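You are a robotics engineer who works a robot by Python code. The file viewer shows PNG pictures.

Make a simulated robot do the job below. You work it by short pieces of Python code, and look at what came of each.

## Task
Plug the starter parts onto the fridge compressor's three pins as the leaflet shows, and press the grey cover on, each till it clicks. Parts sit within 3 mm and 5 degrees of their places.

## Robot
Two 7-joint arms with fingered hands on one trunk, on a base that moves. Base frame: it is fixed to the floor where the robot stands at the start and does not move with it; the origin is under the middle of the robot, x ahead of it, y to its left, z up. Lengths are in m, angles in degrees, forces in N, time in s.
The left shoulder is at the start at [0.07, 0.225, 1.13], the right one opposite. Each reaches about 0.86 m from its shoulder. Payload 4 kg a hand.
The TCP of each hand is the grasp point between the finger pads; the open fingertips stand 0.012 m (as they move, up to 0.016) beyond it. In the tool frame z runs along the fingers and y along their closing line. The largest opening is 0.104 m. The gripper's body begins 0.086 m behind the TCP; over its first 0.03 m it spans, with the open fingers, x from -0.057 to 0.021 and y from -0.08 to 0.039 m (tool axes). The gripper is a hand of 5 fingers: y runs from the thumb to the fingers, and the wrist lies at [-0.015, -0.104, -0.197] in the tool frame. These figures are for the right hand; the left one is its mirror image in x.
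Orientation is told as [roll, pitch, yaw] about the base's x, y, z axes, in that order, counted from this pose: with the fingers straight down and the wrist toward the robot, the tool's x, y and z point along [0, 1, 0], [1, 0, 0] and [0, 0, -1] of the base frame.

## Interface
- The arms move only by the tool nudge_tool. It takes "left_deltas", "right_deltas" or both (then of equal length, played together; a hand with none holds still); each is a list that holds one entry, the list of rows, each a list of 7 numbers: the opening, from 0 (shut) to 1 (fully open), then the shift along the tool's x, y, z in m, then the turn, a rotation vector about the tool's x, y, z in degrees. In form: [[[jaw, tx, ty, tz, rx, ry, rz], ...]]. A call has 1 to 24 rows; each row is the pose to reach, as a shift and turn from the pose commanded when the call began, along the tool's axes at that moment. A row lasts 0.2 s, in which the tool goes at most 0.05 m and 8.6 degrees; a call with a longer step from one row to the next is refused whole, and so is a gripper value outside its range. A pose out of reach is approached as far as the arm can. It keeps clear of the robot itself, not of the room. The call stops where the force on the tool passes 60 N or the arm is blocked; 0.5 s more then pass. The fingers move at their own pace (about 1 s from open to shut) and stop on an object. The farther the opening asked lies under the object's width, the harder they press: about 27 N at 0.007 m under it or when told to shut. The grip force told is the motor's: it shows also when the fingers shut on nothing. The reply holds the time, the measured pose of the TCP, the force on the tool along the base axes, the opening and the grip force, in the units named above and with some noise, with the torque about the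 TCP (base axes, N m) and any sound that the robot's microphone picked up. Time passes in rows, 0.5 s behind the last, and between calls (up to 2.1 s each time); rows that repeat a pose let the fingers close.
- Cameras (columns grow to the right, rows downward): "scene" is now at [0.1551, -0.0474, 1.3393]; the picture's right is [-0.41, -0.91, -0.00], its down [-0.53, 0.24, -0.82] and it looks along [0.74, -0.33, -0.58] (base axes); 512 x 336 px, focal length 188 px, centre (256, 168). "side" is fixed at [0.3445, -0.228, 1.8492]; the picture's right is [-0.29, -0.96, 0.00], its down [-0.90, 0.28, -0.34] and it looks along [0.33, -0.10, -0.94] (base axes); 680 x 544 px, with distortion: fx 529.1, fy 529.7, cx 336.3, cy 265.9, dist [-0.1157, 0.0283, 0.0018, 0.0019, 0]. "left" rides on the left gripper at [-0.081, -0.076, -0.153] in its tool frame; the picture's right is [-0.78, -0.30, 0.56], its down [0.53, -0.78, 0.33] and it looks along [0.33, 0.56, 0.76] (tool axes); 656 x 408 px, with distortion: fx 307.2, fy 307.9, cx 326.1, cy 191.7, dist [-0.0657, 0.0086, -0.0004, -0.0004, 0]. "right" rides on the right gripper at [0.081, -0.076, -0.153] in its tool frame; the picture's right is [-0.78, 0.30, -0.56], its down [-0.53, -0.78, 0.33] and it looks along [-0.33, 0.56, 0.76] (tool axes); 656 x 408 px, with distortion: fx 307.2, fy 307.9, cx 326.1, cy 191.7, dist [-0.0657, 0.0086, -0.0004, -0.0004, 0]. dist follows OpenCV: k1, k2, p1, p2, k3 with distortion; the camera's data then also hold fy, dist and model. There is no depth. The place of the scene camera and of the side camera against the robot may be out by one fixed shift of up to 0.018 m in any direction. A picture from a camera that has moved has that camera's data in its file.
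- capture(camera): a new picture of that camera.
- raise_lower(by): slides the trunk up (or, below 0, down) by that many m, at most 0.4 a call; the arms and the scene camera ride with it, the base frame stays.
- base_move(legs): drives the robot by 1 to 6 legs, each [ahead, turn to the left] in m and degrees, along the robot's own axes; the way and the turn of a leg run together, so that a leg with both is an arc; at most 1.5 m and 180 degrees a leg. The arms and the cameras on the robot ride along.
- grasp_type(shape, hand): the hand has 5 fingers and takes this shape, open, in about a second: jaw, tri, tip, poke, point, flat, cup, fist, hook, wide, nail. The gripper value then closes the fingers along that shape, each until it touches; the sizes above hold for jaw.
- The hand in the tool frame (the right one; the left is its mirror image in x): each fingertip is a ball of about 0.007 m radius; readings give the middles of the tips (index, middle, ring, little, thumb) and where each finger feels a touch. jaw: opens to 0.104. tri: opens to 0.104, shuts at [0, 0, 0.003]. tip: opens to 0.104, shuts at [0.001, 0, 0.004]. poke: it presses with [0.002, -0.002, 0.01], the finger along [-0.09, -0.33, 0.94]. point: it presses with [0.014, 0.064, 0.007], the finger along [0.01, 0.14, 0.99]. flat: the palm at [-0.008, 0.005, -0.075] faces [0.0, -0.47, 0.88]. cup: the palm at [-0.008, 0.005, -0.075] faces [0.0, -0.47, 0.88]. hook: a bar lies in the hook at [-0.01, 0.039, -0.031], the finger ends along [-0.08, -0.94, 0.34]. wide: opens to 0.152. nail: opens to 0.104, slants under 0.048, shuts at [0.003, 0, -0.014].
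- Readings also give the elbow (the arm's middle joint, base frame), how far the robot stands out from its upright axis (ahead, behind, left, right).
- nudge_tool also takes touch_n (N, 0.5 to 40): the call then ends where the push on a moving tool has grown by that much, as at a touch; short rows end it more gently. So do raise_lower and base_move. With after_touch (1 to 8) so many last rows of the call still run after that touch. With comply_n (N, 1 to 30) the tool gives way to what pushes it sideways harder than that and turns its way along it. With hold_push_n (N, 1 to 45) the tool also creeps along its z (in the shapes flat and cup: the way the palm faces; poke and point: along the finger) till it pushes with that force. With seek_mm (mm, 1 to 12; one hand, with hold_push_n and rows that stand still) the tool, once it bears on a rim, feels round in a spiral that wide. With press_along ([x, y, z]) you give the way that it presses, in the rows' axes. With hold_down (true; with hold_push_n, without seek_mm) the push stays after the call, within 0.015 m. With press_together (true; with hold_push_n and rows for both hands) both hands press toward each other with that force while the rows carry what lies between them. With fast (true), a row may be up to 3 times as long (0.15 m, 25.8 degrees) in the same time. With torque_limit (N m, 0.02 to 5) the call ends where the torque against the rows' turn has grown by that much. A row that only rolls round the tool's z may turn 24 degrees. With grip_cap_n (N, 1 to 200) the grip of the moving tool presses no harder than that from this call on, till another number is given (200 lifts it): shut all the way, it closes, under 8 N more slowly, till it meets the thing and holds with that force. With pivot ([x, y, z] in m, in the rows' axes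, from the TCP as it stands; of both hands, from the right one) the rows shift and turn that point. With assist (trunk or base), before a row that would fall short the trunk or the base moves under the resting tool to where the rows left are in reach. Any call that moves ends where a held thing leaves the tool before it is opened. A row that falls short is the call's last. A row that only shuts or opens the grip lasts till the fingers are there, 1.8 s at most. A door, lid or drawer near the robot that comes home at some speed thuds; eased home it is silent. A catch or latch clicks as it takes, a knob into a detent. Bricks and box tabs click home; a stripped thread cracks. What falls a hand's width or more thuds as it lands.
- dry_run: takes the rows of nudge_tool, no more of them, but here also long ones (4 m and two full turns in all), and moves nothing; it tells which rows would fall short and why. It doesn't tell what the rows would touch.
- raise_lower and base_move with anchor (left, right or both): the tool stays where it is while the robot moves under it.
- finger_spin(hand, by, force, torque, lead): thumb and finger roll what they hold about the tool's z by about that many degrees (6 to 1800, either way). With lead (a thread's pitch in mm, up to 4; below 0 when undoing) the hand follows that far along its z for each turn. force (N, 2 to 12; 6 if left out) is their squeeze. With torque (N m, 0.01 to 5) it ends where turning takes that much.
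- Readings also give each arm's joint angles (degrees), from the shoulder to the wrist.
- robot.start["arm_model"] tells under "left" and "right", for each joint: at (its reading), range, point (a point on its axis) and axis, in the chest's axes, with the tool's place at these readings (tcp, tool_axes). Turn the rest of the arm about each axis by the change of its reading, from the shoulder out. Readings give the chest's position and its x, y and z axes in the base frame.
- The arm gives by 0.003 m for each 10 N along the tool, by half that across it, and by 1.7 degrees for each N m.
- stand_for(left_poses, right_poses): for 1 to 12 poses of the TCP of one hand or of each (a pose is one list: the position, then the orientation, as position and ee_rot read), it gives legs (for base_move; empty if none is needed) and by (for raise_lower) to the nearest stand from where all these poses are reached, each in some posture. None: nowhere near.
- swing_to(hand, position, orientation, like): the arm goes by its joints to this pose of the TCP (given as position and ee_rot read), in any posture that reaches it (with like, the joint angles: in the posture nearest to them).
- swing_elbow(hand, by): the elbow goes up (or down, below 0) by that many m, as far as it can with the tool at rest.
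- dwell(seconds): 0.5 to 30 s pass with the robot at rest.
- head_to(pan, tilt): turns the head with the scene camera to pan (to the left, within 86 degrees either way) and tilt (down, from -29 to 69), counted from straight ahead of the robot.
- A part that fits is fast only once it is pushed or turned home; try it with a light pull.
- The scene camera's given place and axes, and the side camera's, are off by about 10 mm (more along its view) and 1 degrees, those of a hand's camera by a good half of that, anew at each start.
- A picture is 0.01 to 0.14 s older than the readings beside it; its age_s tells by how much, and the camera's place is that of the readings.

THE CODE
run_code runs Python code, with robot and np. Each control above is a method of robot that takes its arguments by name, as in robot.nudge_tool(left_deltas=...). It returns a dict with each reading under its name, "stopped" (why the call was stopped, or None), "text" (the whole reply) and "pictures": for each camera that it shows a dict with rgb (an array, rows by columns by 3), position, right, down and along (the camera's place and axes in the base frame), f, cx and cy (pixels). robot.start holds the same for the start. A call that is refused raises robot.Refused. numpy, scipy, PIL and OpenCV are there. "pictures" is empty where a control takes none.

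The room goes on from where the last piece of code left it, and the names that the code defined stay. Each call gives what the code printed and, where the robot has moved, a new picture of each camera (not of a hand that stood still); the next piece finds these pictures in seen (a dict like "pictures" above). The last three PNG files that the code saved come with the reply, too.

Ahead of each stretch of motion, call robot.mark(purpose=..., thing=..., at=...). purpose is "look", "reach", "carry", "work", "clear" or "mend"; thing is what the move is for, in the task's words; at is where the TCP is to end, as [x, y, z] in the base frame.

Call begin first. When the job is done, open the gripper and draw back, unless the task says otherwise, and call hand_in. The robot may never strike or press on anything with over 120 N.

Request:
begin()

```text
The code runs in /workdir/runs/start0.
clock: 0.0
left_position: [0.6104, 0.003, 1.2031]
left_ee_rot: [0.0, 0.0, 0.0]
left_wrist_force: [1.1, 0.2, -0.3]
left_torque: [-0.03, -0.02, 0.01]
left_opening: 0.1039
left_grasp_force: 0.0
left_shape: jaw
left_fingertips: [[-0.0063, 0.0582, 0.0026], [0.0114, 0.0596, 0.004], [0.0281, 0.0602, 0.0005], [0.0434, 0.0571, -0.0195], [-0.0005, -0.059, 0.0025]]
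left_joint angles: [94.7, -2.8, -38.3, 67.6, 33.8, -115.2, 40.8]
left_elbow: [0.3959, 0.1957, 1.1739]
right_position: [0.3719, -0.489, 1.1982]
right_ee_rot: [-0.1, 0.0, 0.1]
right_wrist_force: [-0.8, -0.3, 0.1]
right_torque: [0.01, 0.01, 0.0]
right_opening: 0.1037
right_grasp_force: 0.1
right_shape: jaw
right_fingertips: [[0.0059, 0.058, 0.0023], [-0.0113, 0.0588, 0.0041], [-0.0282, 0.0589, -0.0006], [-0.0431, 0.0565, -0.0185], [0.0004, -0.0591, 0.0023]]
right_joint angles: [17.0, 91.2, 35.5, 102.3, 94.5, -104.9, 13.5]
right_elbow: [0.0793, -0.5523, 1.1535]
trunk travel left (down, up): [-0.625, 0.315]
robot x, y, heading: [-0.0014, -0.0011, -0.1]
stands out: [0.687, 0.27, 0.308, 0.613]
chest position: [-0.0003, 0.0001, 1.1293]
chest axes: [[1.0, 0.0, -0.0002], [0.0, 1.0, 0.0002], [0.0002, -0.0002, 1.0]]
head pan, tilt: [-24.2, 35.2]
at 0 s; pictures: scene, right, left, side
```

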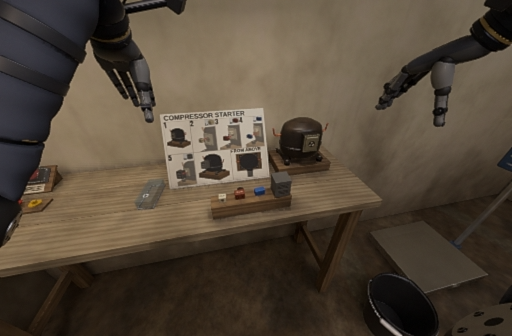

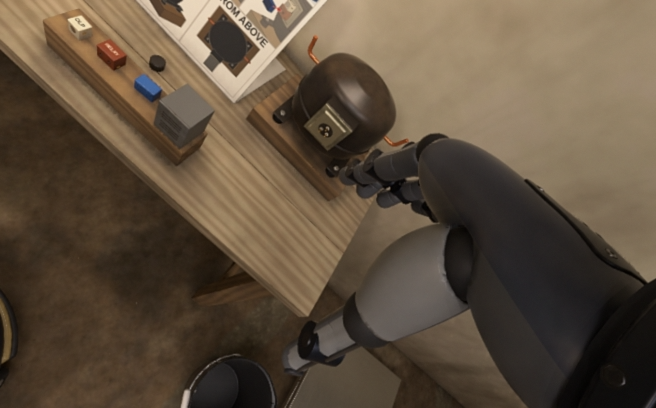

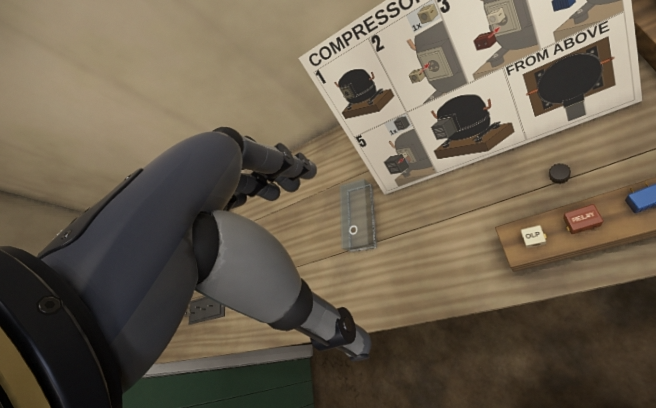

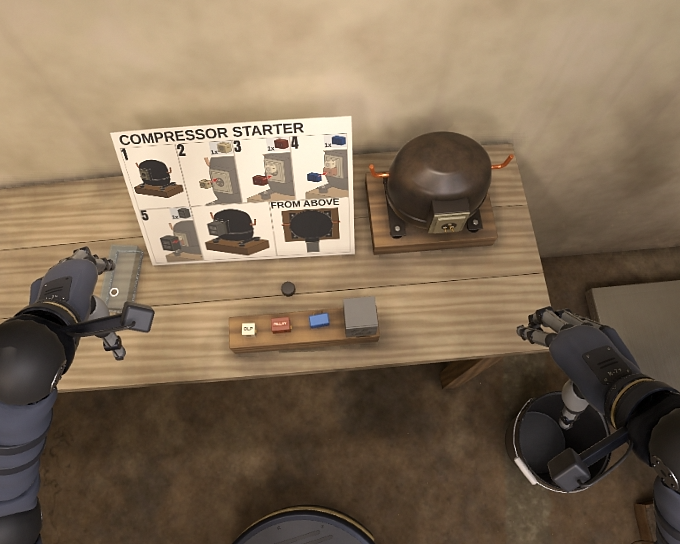

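```python
import cv2, numpy as np
from PIL import Image
print(robot.start.keys())
P0=robot.start['pictures']
for k,v in P0.items():
    print(k,{a:(b if a!='rgb' else b.shape) for a,b in v.items()})
print(robot.start['arm_model'])
def crop(p,box,s,name):
    im=p['rgb'] if isinstance(p,dict) else p
    x0,y0,x1,y1=box
    c=cv2.resize(im[y0:y1,x0:x1],None,fx=s,fy=s,interpolation=cv2.INTER_CUBIC)
    Image.fromarray(c).save(name)
crop(P0['side'],(105,110,365,270),5,'a.png')
crop(P0['left'],(290,0,656,200),4,'b.png')
crop(P0['right'],(30,0,420,210),4,'c.png')
```

```text
dict_keys(['stopped', 'text', 'clock', 'left_position', 'left_ee_rot', 'left_wrist_force', 'left_torque', 'left_opening', 'left_grasp_force', 'left_shape', 'left_fingertips', 'left_joint angles', 'left_elbow', 'right_position', 'right_ee_rot', 'right_wrist_force', 'right_torque', 'right_opening', 'right_grasp_force', 'right_shape', 'right_fingertips', 'right_joint angles', 'right_elbow', 'trunk travel left (down, up)', 'robot x, y, heading', 'stands out', 'chest position', 'chest axes', 'head pan, tilt', 'pictures', 'arm_model'])
scene {'position': array([ 0.1551, -0.0474,  1.3393]), 'right': array([-4.098e-01, -9.122e-01, -1.000e-04]), 'down': array([-0.5263,  0.2366, -0.8167]), 'along': array([ 0.745 , -0.3346, -0.5771]), 'f': 187.5, 'cx': 256.0, 'cy': 168.0, 'age_s': 0.027, 'rgb': (336, 512, 3)}
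right {'position': array([ 0.2955, -0.4075,  1.3497]), 'right': array([ 0.2965, -0.7769,  0.5554]), 'down': array([-0.7761, -0.5349, -0.3338]), 'along': array([ 0.5564, -0.3322, -0.7616]), 'f': 307.2, 'cx': 326.1, 'cy': 191.7, 'fy': 307.9, 'dist': array([-0.0657,  0.0086, -0.0004, -0.0004,  0.    ]), 'model': 'radial', 'age_s': 0.033, 'rgb': (408, 656, 3)}
left {'position': array([ 0.5346, -0.0781,  1.3573]), 'right': array([-0.2971, -0.7758, -0.5566]), 'down': array([-0.7764,  0.5356, -0.3321]), 'along': array([ 0.5557,  0.3335, -0.7615]), 'f': 307.2, 'cx': 326.1, 'cy': 191.7, 'fy': 307.9, 'dist': array([-0.0657,  0.0086, -0.0004, -0.0004,  0.    ]), 'model': 'radial', 'age_s': 0.04, 'rgb': (408, 656, 3)}
side {'position': array([ 0.3445, -0.228 ,  1.8492]), 'right': array([-0.294 , -0.9558,  0.    ]), 'down': array([-0.8978,  0.2761, -0.3431]), 'along': array([ 0.3279, -0.1009, -0.9393]), 'f': 529.1, 'cx': 336.3, 'cy': 265.9, 'fy': 529.7, 'dist': array([-0.1157,  0.0283,  0.0018,  0.0019,  0.    ]), 'model': 'radial', 'age_s': 0.058, 'rgb': (544, 680, 3)}
{'left': {'at': [94.72, -2.77, -38.32, 67.62, 33.84, -115.17, 40.78], 'range': [[-66.0, 170.0], [-23.0, 147.0], [-147.0, 147.0], [2.0, 144.0], [-164.0, 164.0], [-115.0, 115.0], [-172.0, 172.0]], 'point': [[0.0698, 0.1552, 0.0], [0.0698, 0.2252, 0.0], [0.1684, 0.2205, 0.0082], [0.3964, 0.1969, 0.0428], [0.4444, 0.1421, 0.113], [0.5059, 0.0175, 0.2716], [0.539, 0.0175, 0.2277]], 'axis': [[0.0, -1.0, 0.0002], [-0.0825, 0.0002, 0.9966], [-0.9954, 0.0484, -0.0824], [0.0133, -0.7838, -0.6209], [-0.2914, 0.591, -0.7522], [-0.5216, -0.7574, -0.3929], [-0.6018, 0.0001, 0.7986]], 'slides': [False, False, False, False, False, False, False], 'tcp': [0.6103, 0.0025, 0.0743], 'tool_axes': [[0.0, 1.0, -0.0002], [1.0, 0.0, 0.0], [0.0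, -0.0002, -1.0]]}, 'right': {'at': [16.99, 91.16, 35.51, 102.34, 94.5, -104.88, 13.47], 'range': [[-66.0, 170.0], [-23.0, 147.0], [-147.0, 147.0], [2.0, 144.0], [-164.0, 164.0], [-115.0, 115.0], [-172.0, 172.0]], 'point': [[0.0698, -0.1548, 0.0001], [0.0698, -0.2248, 0.0001], [0.0692, -0.3237, 0.0021], [0.08, -0.5544, 0.0224], [0.1416, -0.5516, 0.1027], [0.2673, -0.5041, 0.2652], [0.3004, -0.5041, 0.2212]], 'axis': [[0.0, -1.0, 0.0002], [-0.9563, -0.0001, -0.2923], [-0.0059, -0.9998, 0.0195], [-0.7934, 0.0165, 0.6085], [0.5959, 0.2252, 0.7708], [0.1861, -0.9725, 0.1403], [0.6019, 0.0, -0.7986]], 'slides': [False, False, False, False, False, False, False], 'tcp': [0.3717, -0.4891, 0.0679], 'tool_axes': [[-0.0001, 1.0, -0.0001], [1.0, 0.0001, 0.0001], [0.0001, -0.0001, -1.0]]}}
at 0 s; pictures: a.png, b.png, c.png
```

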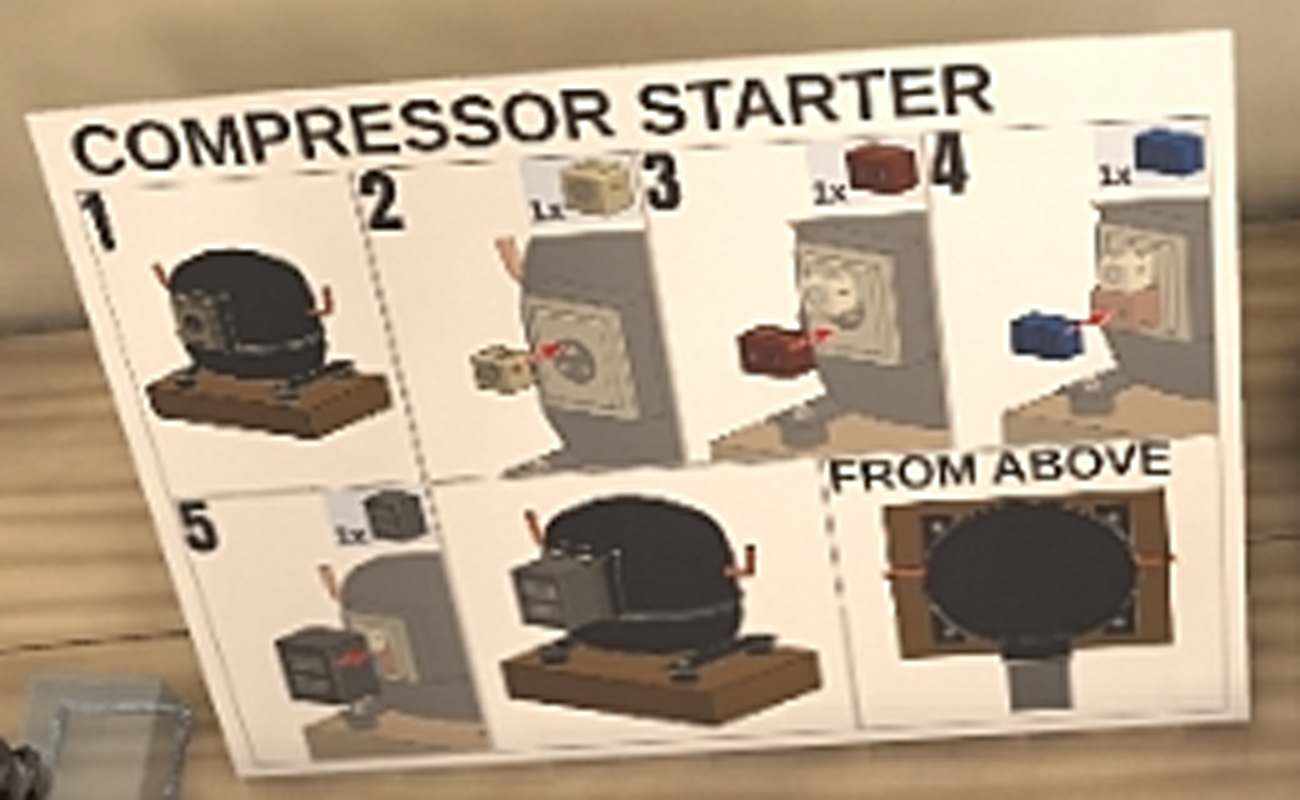

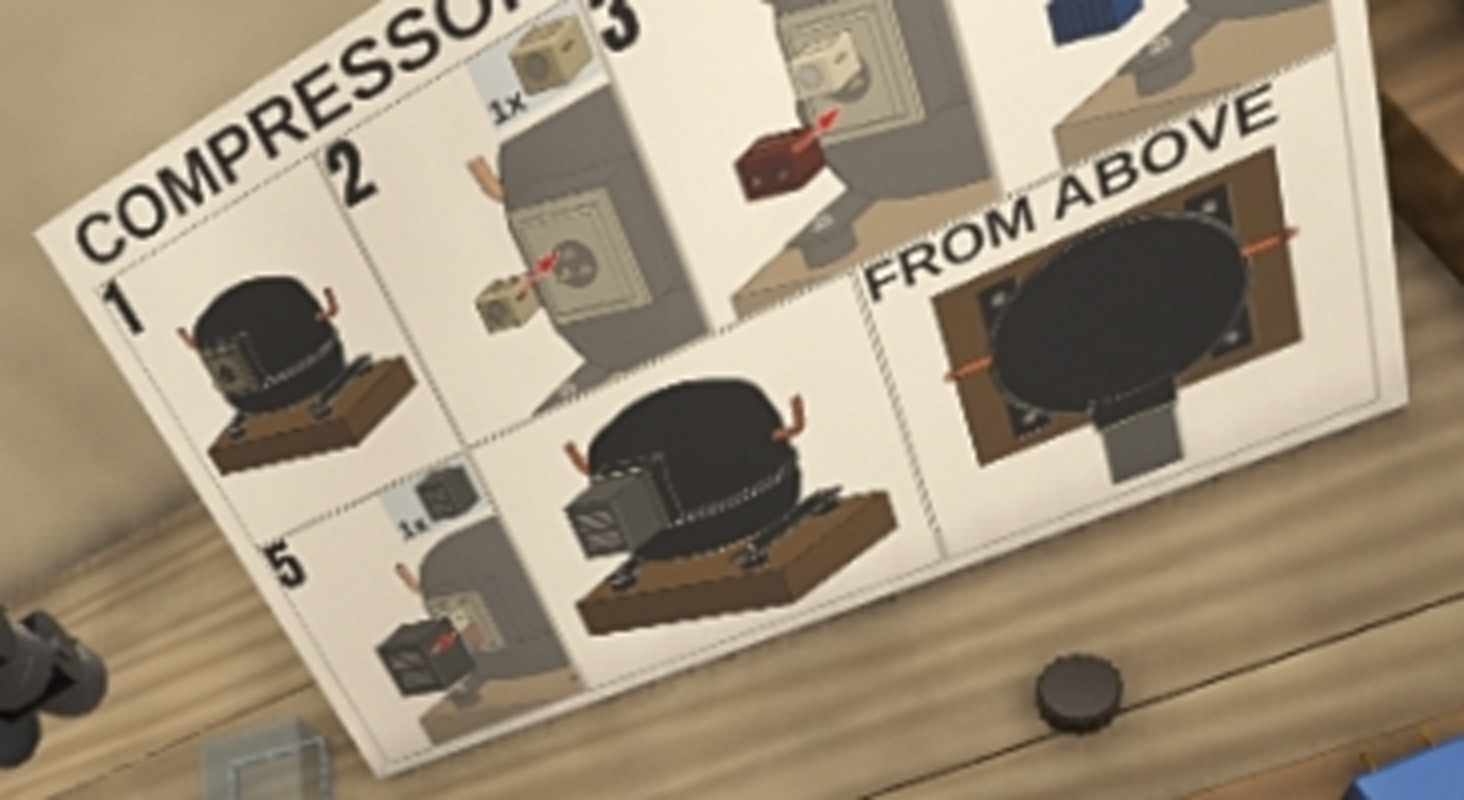

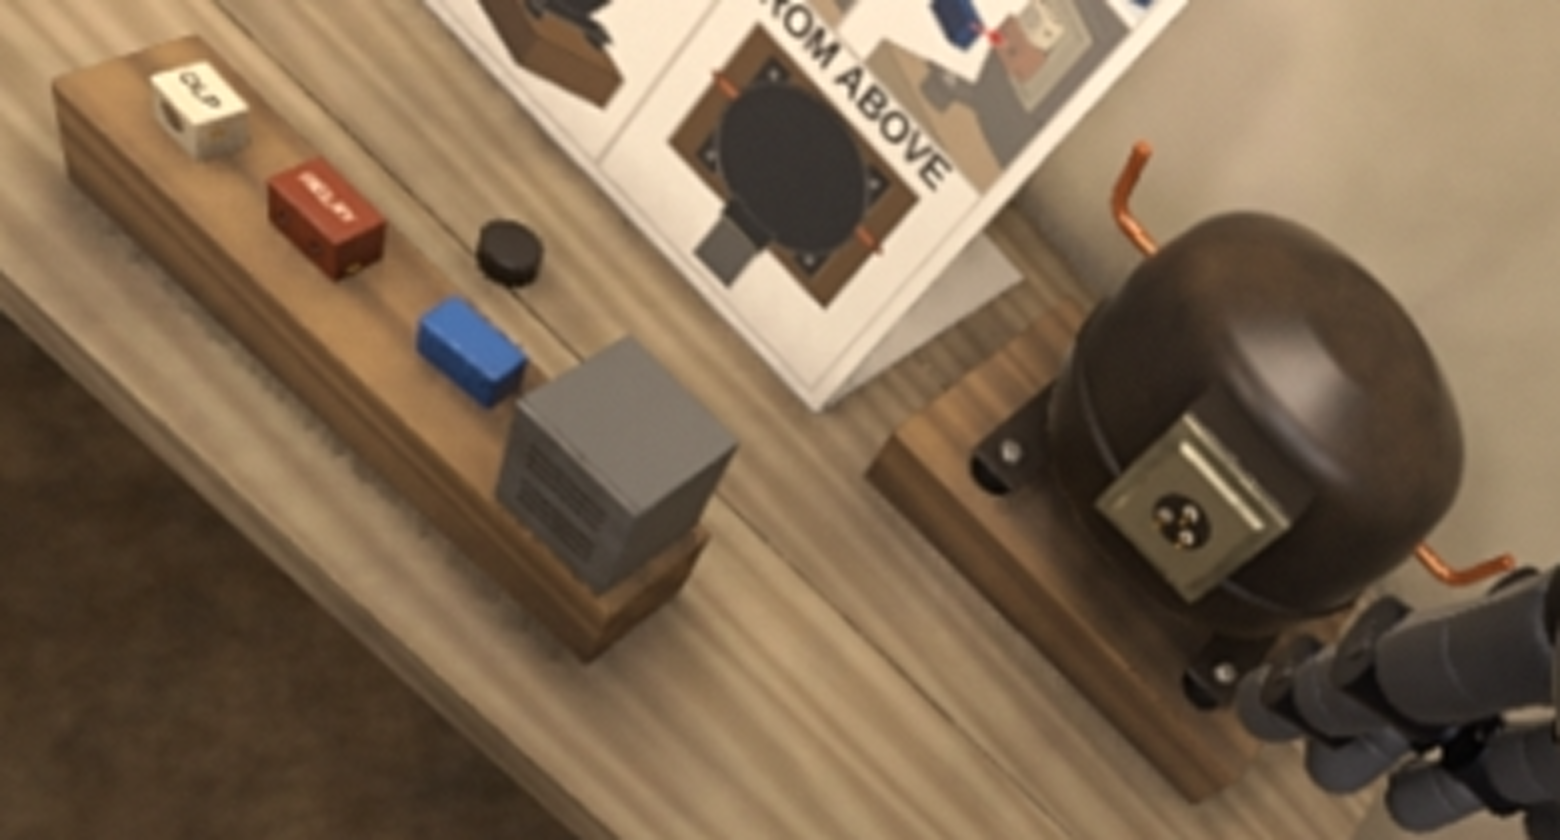

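```python
def cap(cam,n=6):
    ps=[]
    for i in range(n):
        r=robot.capture(camera=cam)
        ps.append(r['pictures'][cam])
    p=dict(ps[-1])
    p['rgb']=np.clip(np.mean([q['rgb'].astype(float) for q in ps],0)+.5,0,255).astype(np.uint8)
    for k in ['position','right','down','along']:
        p[k]=np.mean([q[k] for q in ps],0)
    p['reading']={k:v for k,v in r.items() if k not in('pictures',)}
    return p
A={c:cap(c,8) for c in ['side','left','right','scene']}
print(A['side']['reading'])
def crop(p,box,s,name,grid=True,gamma=1.0):
    im=p['rgb'] if isinstance(p,dict) else p
    x0,y0,x1,y1=box
    c=cv2.resize(im[y0:y1,x0:x1],None,fx=s,fy=s,interpolation=cv2.INTER_CUBIC)
    if gamma!=1: c=(255*(c/255.)**gamma).astype(np.uint8)
    c=np.ascontiguousarray(c)
    if grid:
        step=10 if s>=5 else 20
        if s>=14: step=5
        for x in range((x0//step+1)*step,x1,step):
            X=int((x-x0+.5)*s); cv2.line(c,(X,0),(X,8),(0,255,255),1); cv2.putText(c,str(x),(X-12,20),0,.4,(0,255,255),1)
        for y in range((y0//step+1)*step,y1,step):
            Y=int((y-y0+.5)*s); cv2.line(c,(0,Y),(8,Y),(0,255,255),1); cv2.putText(c,str(y),(10,Y+4),0,.4,(0,255,255),1)
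    if name: Image.fromarray(c).save(name)
    return c
crop(A['side'],(220,270,390,360),9,'a.png')
crop(A['side'],(360,120,520,260),8,'b.png',gamma=.7)
crop(A['left'],(490,150,656,280),8,'c.png')
```

```text
{'stopped': None, 'text': 'taken', 'taken': ''}
at 0 s; pictures: a.png, b.png, c.png
```

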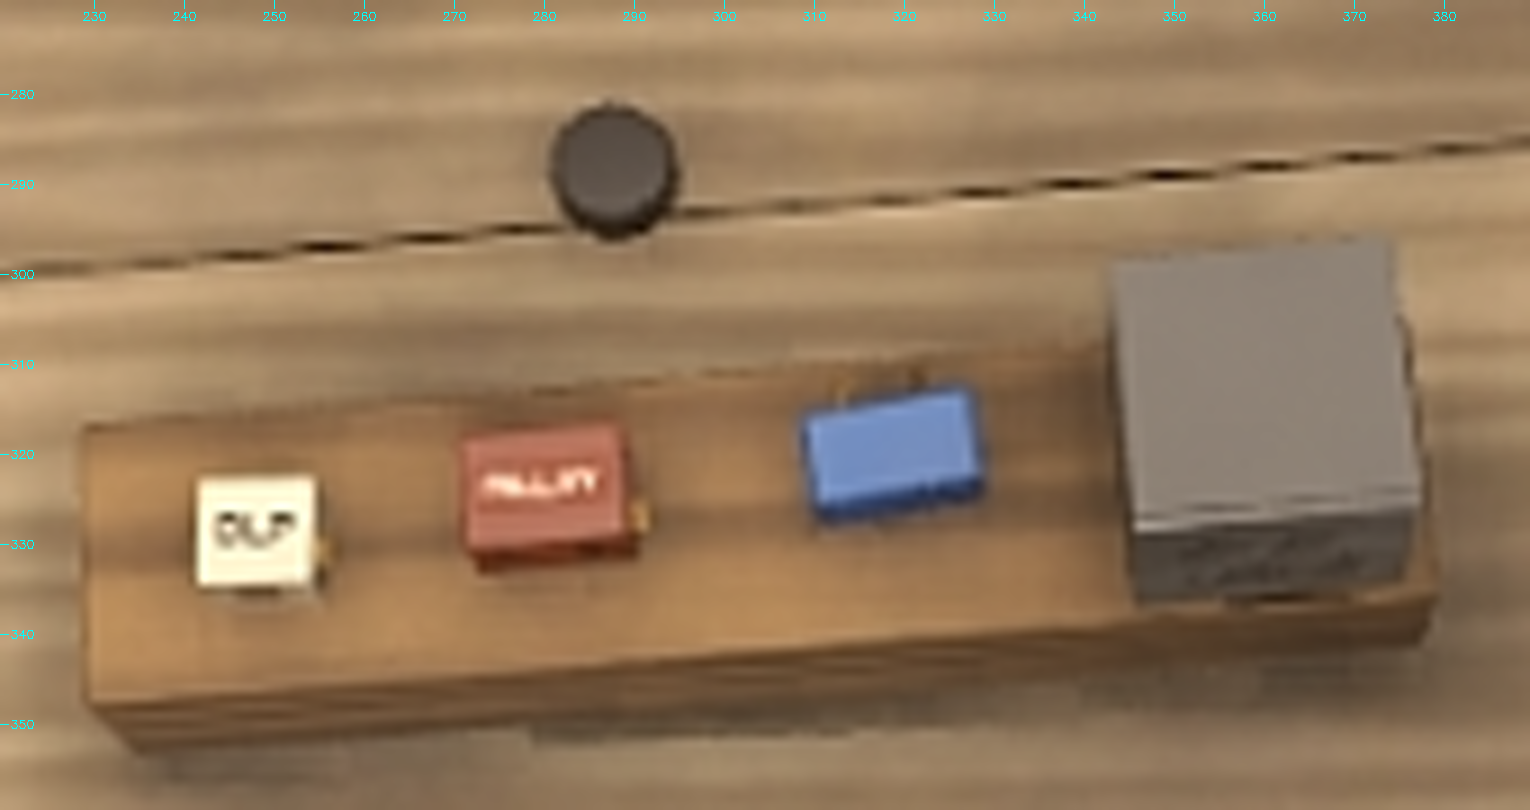

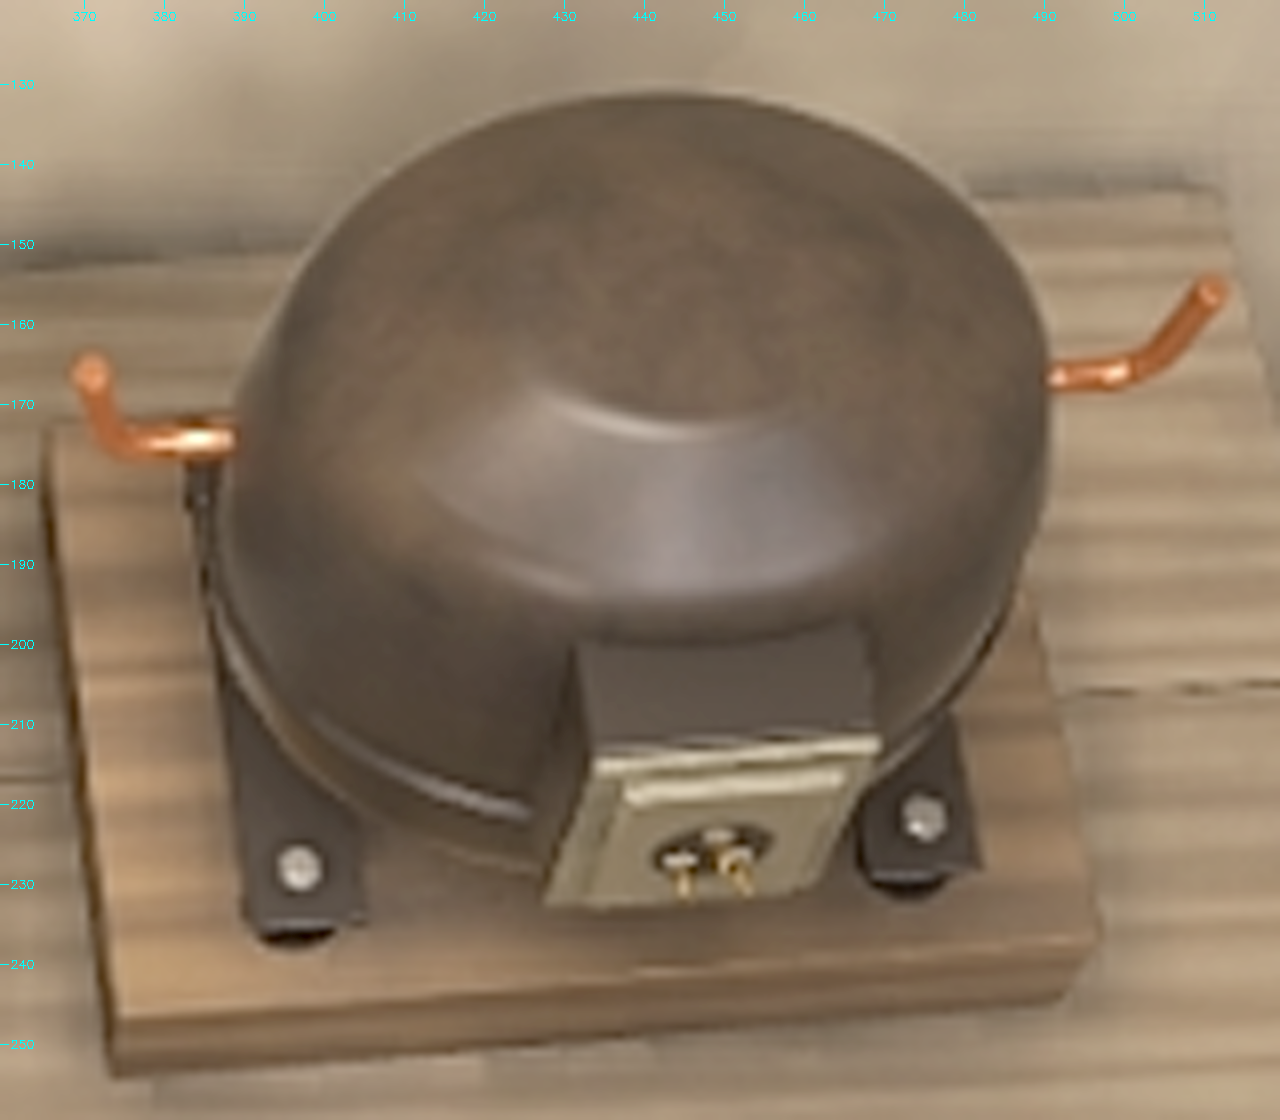

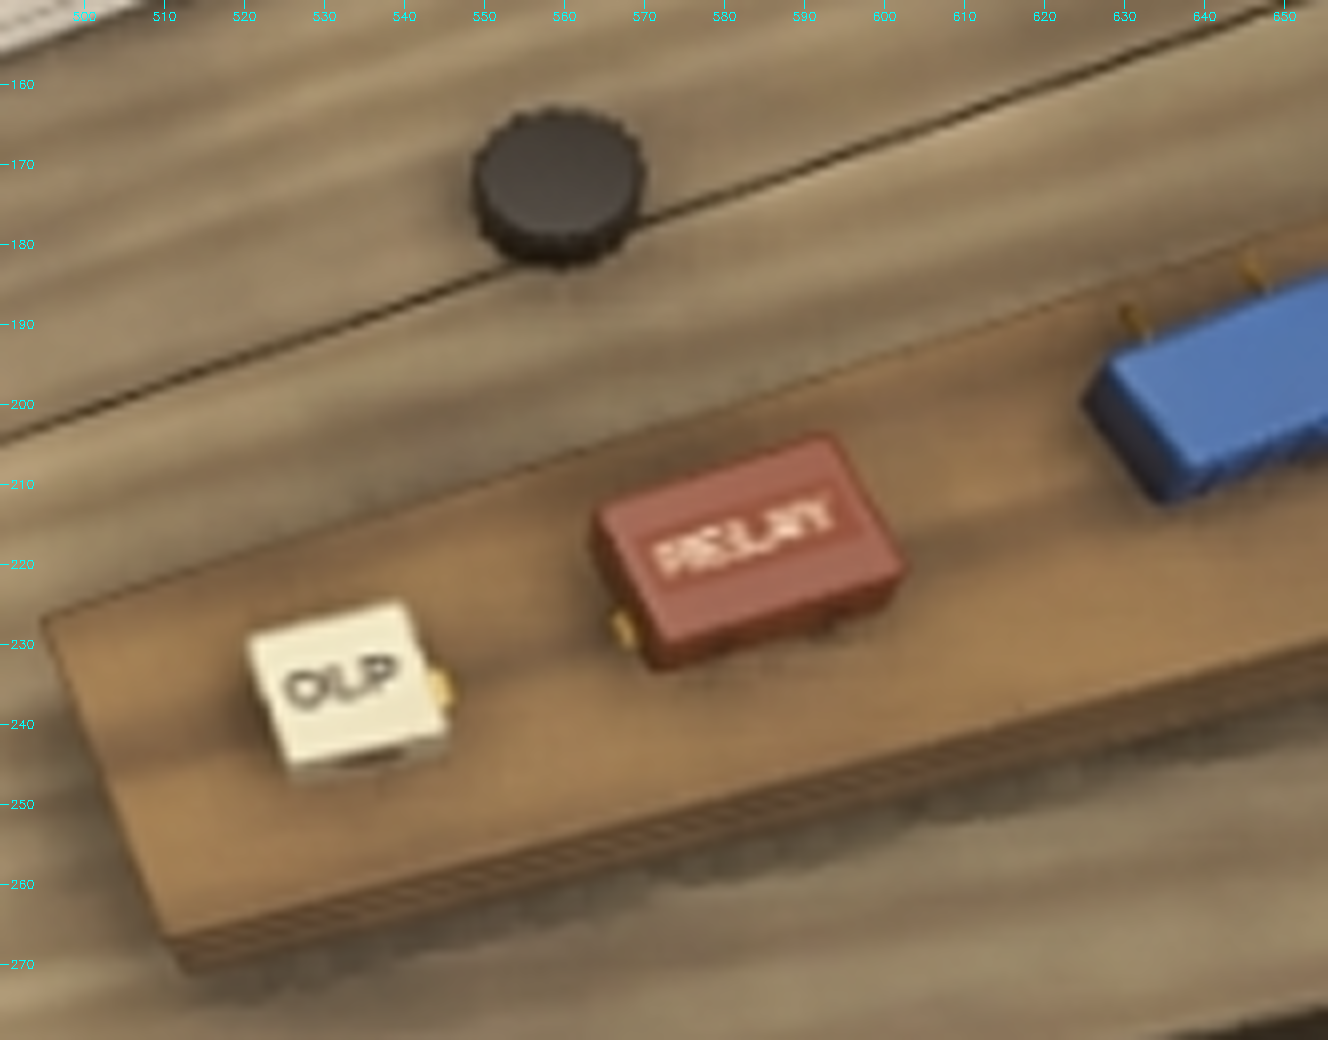

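```python
crop(A['right'],(30,0,230,175),7,'a.png',gamma=.8)
crop(A['right'],(240,25,420,210),7,'b.png',gamma=.7)
crop(A['scene'],(200,105,340,225),10,'c.png',gamma=.7)
```

```text
at 0 s; pictures: a.png, b.png, c.png
```

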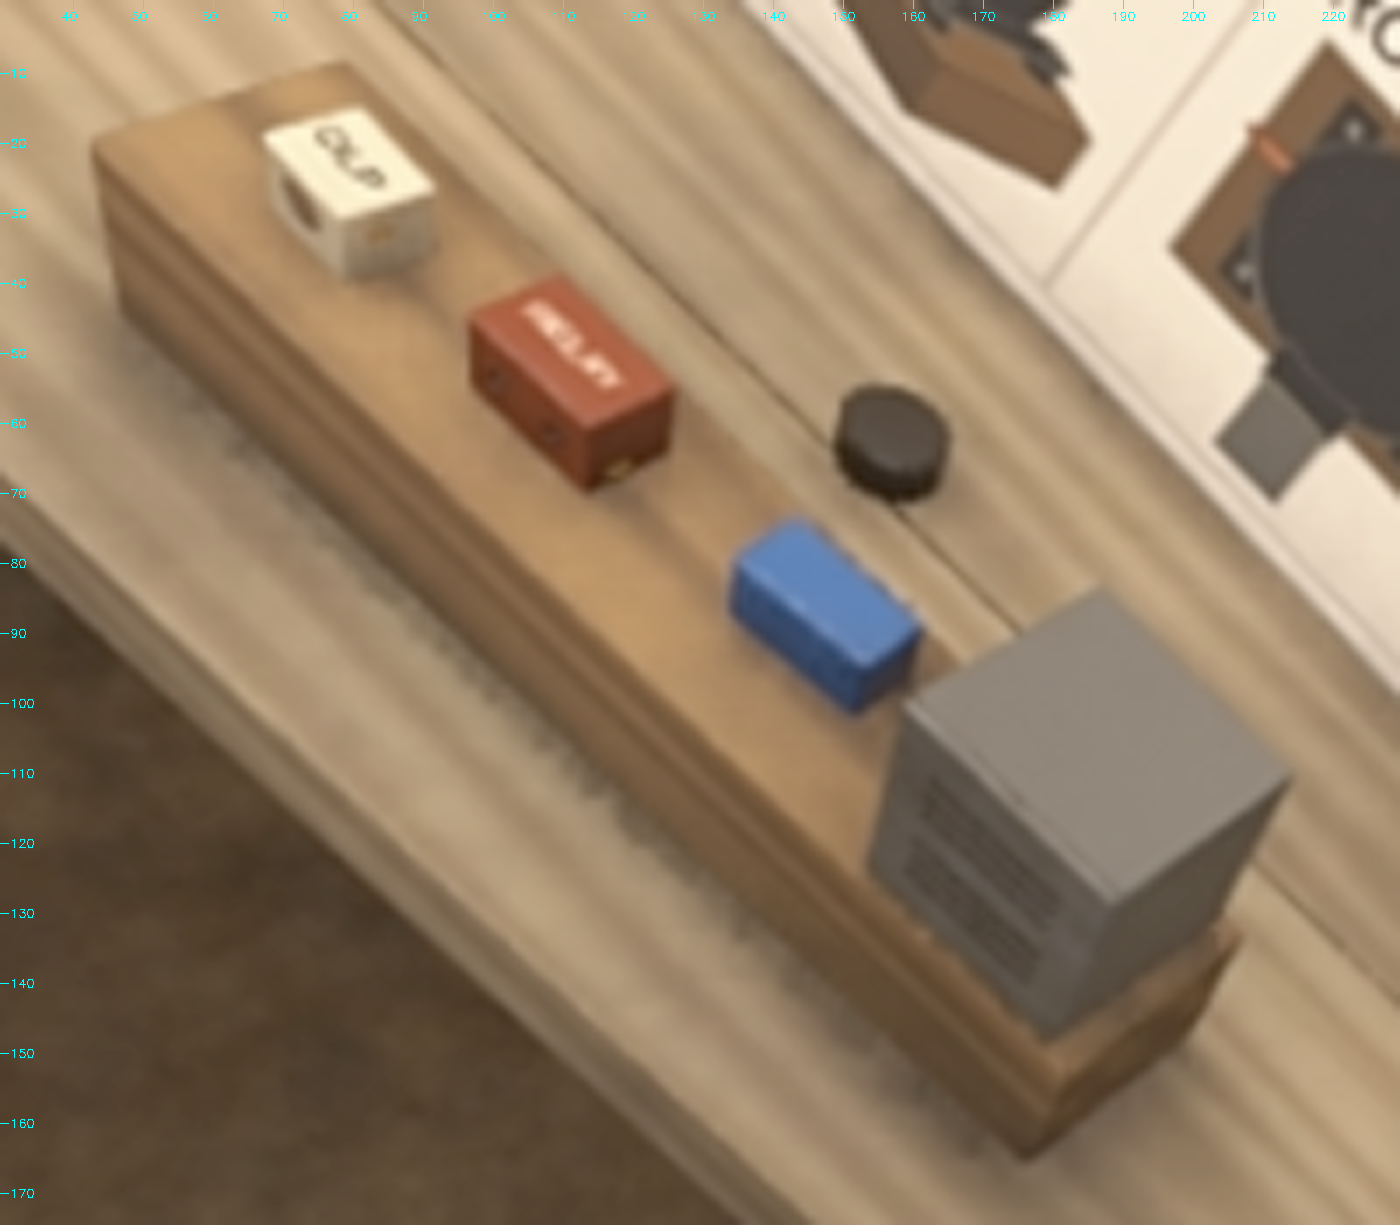

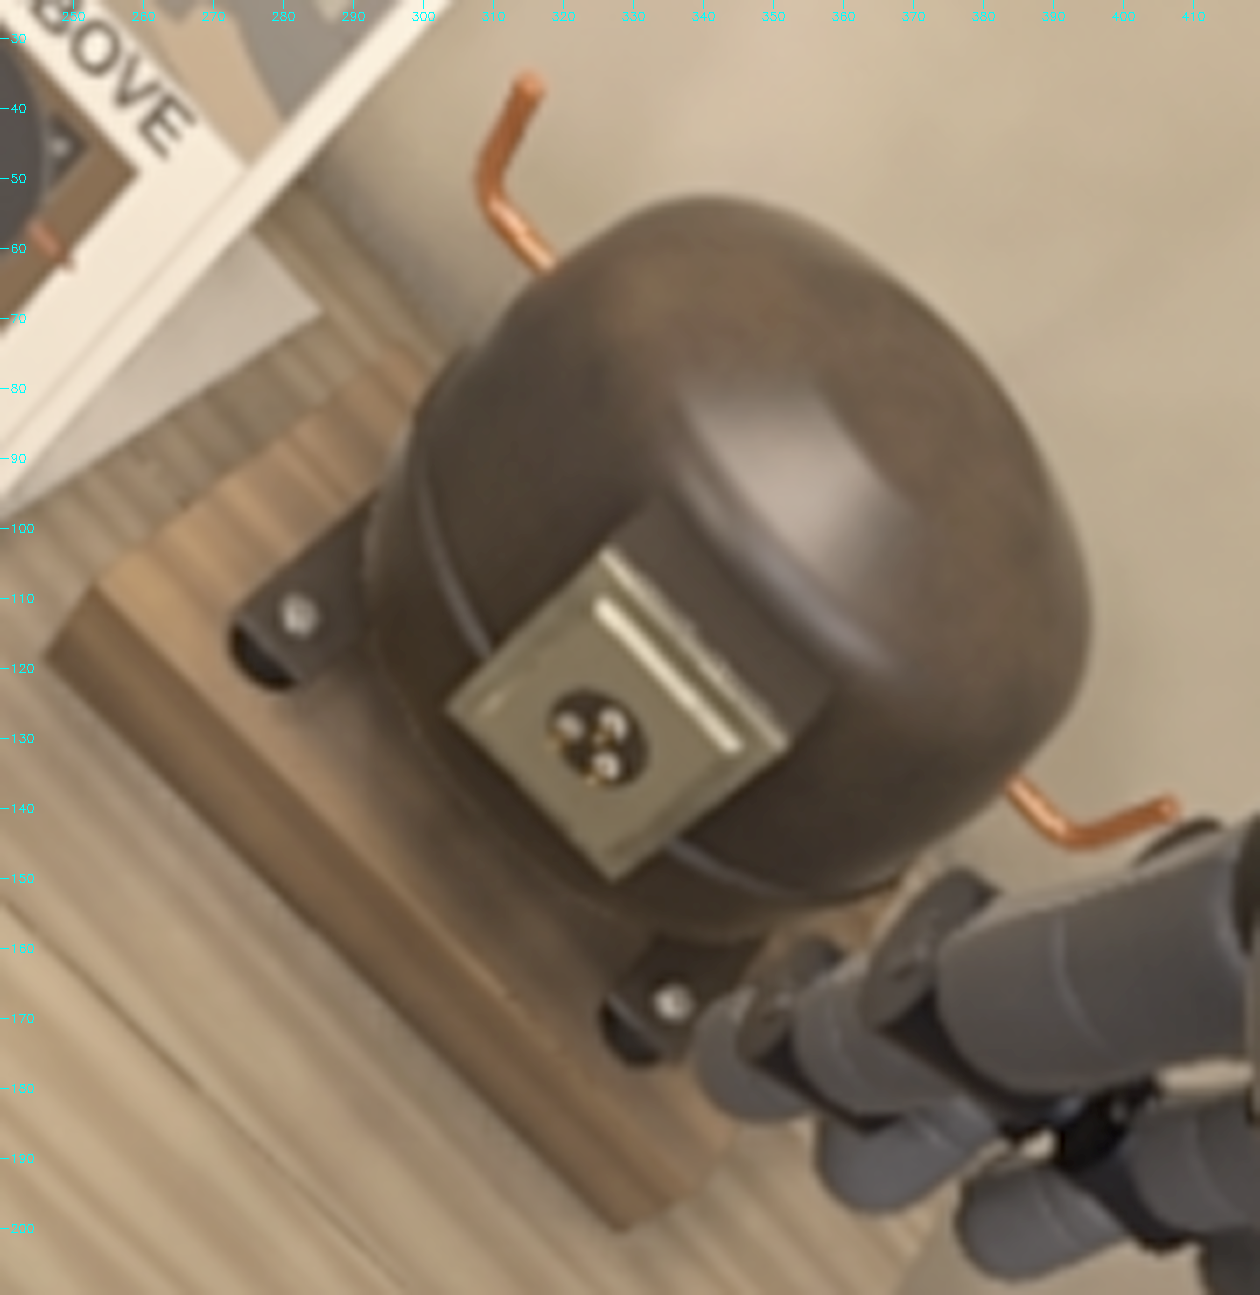

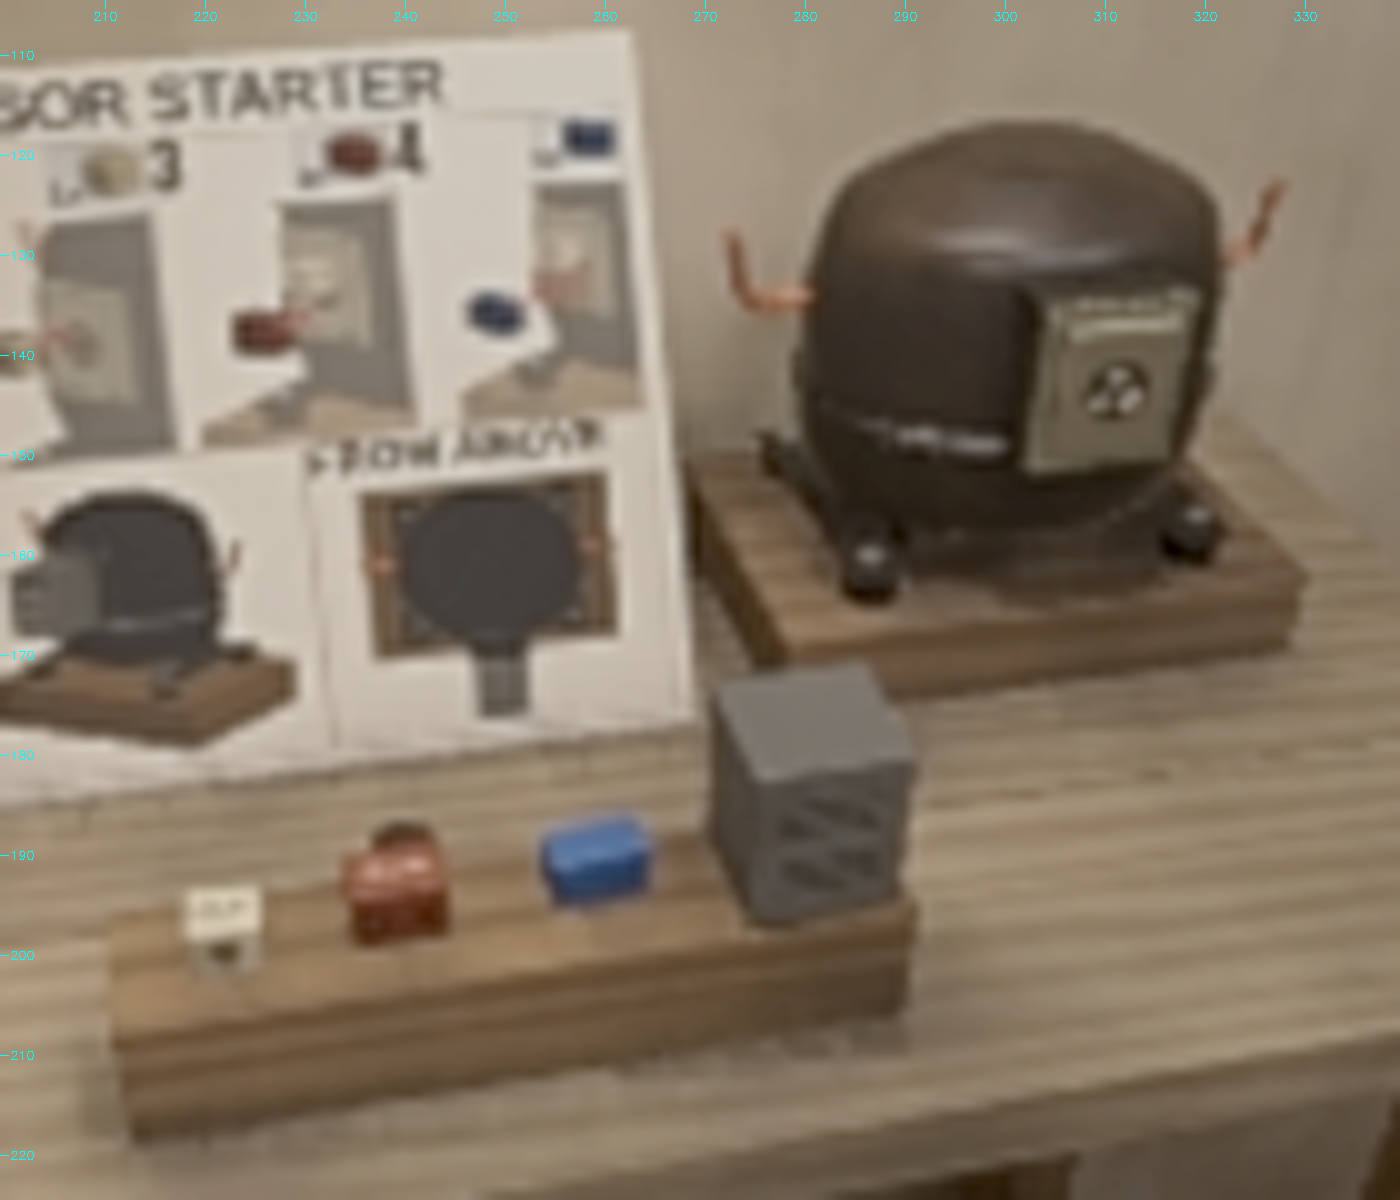

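```python
from scipy.optimize import least_squares
from scipy.spatial.transform import Rotation as Rot
def camR(p):
    R=np.array([p['right'],p['down'],p['along']]).T
    u,s,vt=np.linalg.svd(R); return u@vt
def proj(p,X,dr=np.zeros(3),dt=np.zeros(3)):
    R=camR(p); C=p['position']+R@dt; R=R@Rot.from_rotvec(dr).as_matrix()
    q=(np.atleast_2d(X)-C)@R
    x=q[:,0]/q[:,2]; y=q[:,1]/q[:,2]
    d=p.get('dist',np.zeros(5)); r2=x*x+y*y
    k=1+d[0]*r2+d[1]*r2*r2+d[4]*r2**3
    xd=x*k+2*d[2]*x*y+d[3]*(r2+2*x*x); yd=y*k+d[2]*(r2+2*y*y)+2*d[3]*x*y
    return np.c_[p['f']*xd+p['cx'],p.get('fy',p['f'])*yd+p['cy']]
def cv(d,x0,y0,s): return {k:(x0+v[0]/s-.5,y0+v[1]/s-.5) for k,v in d.items()}
obs={}
obs['side']={**cv(dict(sBL=(80,428),sFL=(86,706),sFR=(1438,594),sbFL=(135,754),sbFR=(1424,645),oBL=(197,478),oBR=(316,476),oFR=(316,585),oFL=(197,586),rBL=(461,435),rBR=(620,423),rFR=(630,535),rFL=(467,548),bBL=(803,411),bBR=(970,386),bFR=(984,478),bFL=(815,504),cBL=(1113,260),cBR=(1390,238),cFR=(1421,500),cFL=(1134,526),cbFL=(1134,604),cbFR=(1405,580),cap=(615,163)),220,270,9),
 **cv(dict(pL=(90,370),pR=(1213,292),boL=(298,867),boR=(925,817),wFL=(110,1020),wFR=(1101,935),wbFL=(112,1079),wbFR=(1062,998),TL=(594,772),TR=(880,750),BL=(545,906),BR=(815,885),pinT=(718,836),pinL=(680,861),pinR=(737,856)),360,120,8),
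 **cv(dict(lTL=(26,115),lTR=(1232,30),lBR=(1250,720),lBL=(240,777)),105,110,5)}
obs['right']={**cv(dict(sFL=(91,150),sBL=(343,60),sFR=(1060,1078),sbFL=(120,312),sbFR=(1028,1163),oFL=(263,133),oBL=(358,108),oBR=(435,190),oFR=(341,220),rFL=(470,318),rBL=(560,275),rBR=(677,386),rFR=(588,428),bFL=(732,562),bBL=(799,518),bBR=(923,625),bFR=(860,668),cFL=(906,702),cBL=(1100,587),cBR=(1294,776),cFR=(1112,905),cbFL=(866,862),cbFR=(1047,1040),cap=(895,428)),30,0,7),
 **cv(dict(pL=(528,85),pR=(1167,808),boL=(298,615),boR=(674,1001),wFL=(97,585),wbFL=(44,657),wbFR=(622,1233),TL=(603,555),TR=(783,750),BL=(446,710),BR=(611,882),pinT=(613,720),pinL=(566,724),pinR=(606,765)),240,25,7),
 **cv(dict(lBR=(816,411)),30,0,4)}
obs['left']={**cv(dict(sBL=(41,622),sFL=(166,938),sbFL=(188,975),oBL=(247,635),oBR=(402,601),oFR=(447,735),oFL=(289,769),rBL=(595,510),rBR=(830,432),rFR=(907,566),rFL=(666,643),bBL=(1108,362),bFL=(1185,470),cap=(560,170)),490,150,8),
 **cv(dict(lTL=(34,234),lBL=(381,778),lBR=(1408,402)),290,0,4)}
obs['scene']=cv(dict(sBL=(108,915),sFL=(113,1047),sFR=(917,905),sbFL=(133,1143),sbFR=(905,1010),cFL=(762,782),cFR=(915,757),cBL=(716,683),cBR=(865,663),cbFL=(757,925),cbFR=(895,903),pL=(733,236),pR=(1276,188),boL=(871,556),boR=(1196,514),wFL=(785,655),wFR=(1308,577),TL=(1050,305),TR=(1197,295),BL=(1028,473),BR=(1170,460),pinT=(1121,375),pinL=(1103,400),pinR=(1129,398),lTR=(632,30),lBR=(695,720)),200,105,10)
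names=sorted({k for o in obs.values() for k in o}); cams=list(obs)
def res(v):
    X=v[24:].reshape(-1,3); out=[]
    for i,c in enumerate(cams):
        dr=v[6*i:6*i+3]; dt=v[6*i+3:6*i+6]
        ks=list(obs[c]); out+=list(((proj(A[c],X[[names.index(k) for k in ks]],dr,dt)-np.array([obs[c][k] for k in ks]))/.4).ravel())
        h=c in('left','right')
        out+=list(dr/np.radians(.4 if h else .7))+list(dt/(.004 if h else .012))
    g=lambda k:X[names.index(k)]
    for a,b in [('sFL','sFR'),('sFL','sBL'),('boL','boR'),('pL','pR'),('sbFL','wbFR'),('sbFL','wbFL'),('sbFL','sbFR'),('lTL','lTR')]: out.append((g(a)[2]-g(b)[2])/.001)
    return np.array(out)
v0=np.r_[np.zeros(24),np.tile([.6,-.35,.8],len(names))]
s=least_squares(res,v0)
X0=dict(zip(names,s.x[24:].reshape(-1,3)))
np.set_printoptions(precision=4,suppress=True,linewidth=150)
print(np.sqrt(np.mean(s.fun**2)))
for i,c in enumerate(cams): print(c,np.degrees(s.x[6*i:6*i+3]),s.x[6*i+3:6*i+6])
for k in names: print(k,X0[k])
def yaw(a,b): d=X0[a]-X0[b]; return round(np.degrees(np.arctan2(d[1],d[0]))-90,2), round(np.linalg.norm(d),4)
for a,b in [('sFL','sFR'),('boL','boR'),('pL','pR'),('TL','TR'),('wbFL','wbFR'),('oFL','oFR'),('oBL','oBR'),('rFL','rFR'),('rBL','rBR'),('bFL','bFR'),('bBL','bBR'),('cFL','cFR'),('cBL','cBR'),('pinL','pinR'),('oBL','oFL'),('rBL','rFL'),('bBL','bFL'),('cBL','cFL')]: print(a,b,yaw(a,b))
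camfix0={c:s.x[6*i:6*i+6].copy() for i,c in enumerate(cams)}
```

```text
0.5131869447898375
side [ 0.2791 -0.6669  0.4572] [-0.0042 -0.0043  0.008 ]
right [-0.1754 -0.0931 -0.3491] [ 0.0009 -0.0003  0.0003]
left [-0.3401 -0.2934  0.1907] [ 0.0003 -0.0007 -0.002 ]
scene [0.7778 0.4995 0.6345] [-0.0097  0.0174 -0.0042]
BL [ 0.6882 -0.4972  0.937 ]
BR [ 0.6738 -0.5589  0.9377]
TL [ 0.6869 -0.4963  1.0127]
TR [ 0.6732 -0.5579  1.0125]
bBL [ 0.615  -0.2402  0.89  ]
bBR [ 0.6101 -0.2748  0.8906]
bFL [ 0.5963 -0.2374  0.8889]
bFR [ 0.5906 -0.272   0.8909]
boL [ 0.7381 -0.4587  0.8789]
boR [ 0.7041 -0.6141  0.8791]
cBL [ 0.6139 -0.3074  0.9358]
cBR [ 0.6023 -0.3622  0.9352]
cFL [ 0.5618 -0.2954  0.9344]
cFR [ 0.55   -0.3502  0.9332]
cap [ 0.7009 -0.2172  0.8282]
cbFL [ 0.5605 -0.2955  0.8713]
cbFR [ 0.5487 -0.3494  0.8696]
lBL [0.839  0.0435 0.8175]
lBR [ 0.7338 -0.3693  0.819 ]
lTL [0.9859 0.0072 1.0819]
lTR [ 0.8827 -0.4066  1.0819]
oBL [ 0.6394 -0.1172  0.8896]
oBR [ 0.6327 -0.1401  0.8895]
oFL [ 0.618  -0.1111  0.8894]
oFR [ 0.6115 -0.1339  0.8884]
pL [ 0.8174 -0.4241  1.0083]
pR [ 0.7606 -0.6788  1.0083]
pinL [ 0.676  -0.5189  0.9724]
pinR [ 0.6741 -0.5326  0.9712]
pinT [ 0.6752 -0.5257  0.9836]
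rBL [ 0.6307 -0.1711  0.8927]
rBR [ 0.624  -0.204   0.8928]
rFL [ 0.6081 -0.1667  0.8917]
rFR [ 0.6014 -0.1993  0.8927]
sBL [ 0.6645 -0.0922  0.8664]
sFL [ 0.6061 -0.0799  0.8655]
sFR [ 0.5446 -0.3561  0.8659]
sbFL [ 0.606  -0.0797  0.8147]
sbFR [ 0.5452 -0.3567  0.8149]
wFL [ 0.7249 -0.4072  0.8502]
wFR [ 0.6686 -0.6552  0.854 ]
wbFL [ 0.7214 -0.4076  0.8147]
wbFR [ 0.6675 -0.6547  0.8147]
sFL sFR (np.float64(-12.56), np.float64(0.283))
boL boR (np.float64(-12.37), np.float64(0.1591))
pL pR (np.float64(-12.57), np.float64(0.261))
TL TR (np.float64(-12.52), np.float64(0.063))
wbFL wbFR (np.float64(-12.31), np.float64(0.2529))
oFL oFR (np.float64(-15.78), np.float64(0.0237))
oBL oBR (np.float64(-16.23), np.float64(0.0239))
rFL rFR (np.float64(-11.57), np.float64(0.0333))
rBL rBR (np.float64(-11.51), np.float64(0.0336))
bFL bFR (np.float64(-9.46), np.float64(0.0351))
bBL bBR (np.float64(-8.08), np.float64(0.035))
cFL cFR (np.float64(-12.08), np.float64(0.0561))
cBL cBR (np.float64(-12.0), np.float64(0.056))
pinL pinR (np.float64(-7.94), np.float64(0.0139))
oBL oFL (np.float64(-105.93), np.float64(0.0222))
rBL rFL (np.float64(-100.98), np.float64(0.0231))
bBL bFL (np.float64(-98.58), np.float64(0.0189))
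cBL cFL (np.float64(-102.93), np.float64(0.0535))
at 0 s; pictures: none, as the robot has not moved
```

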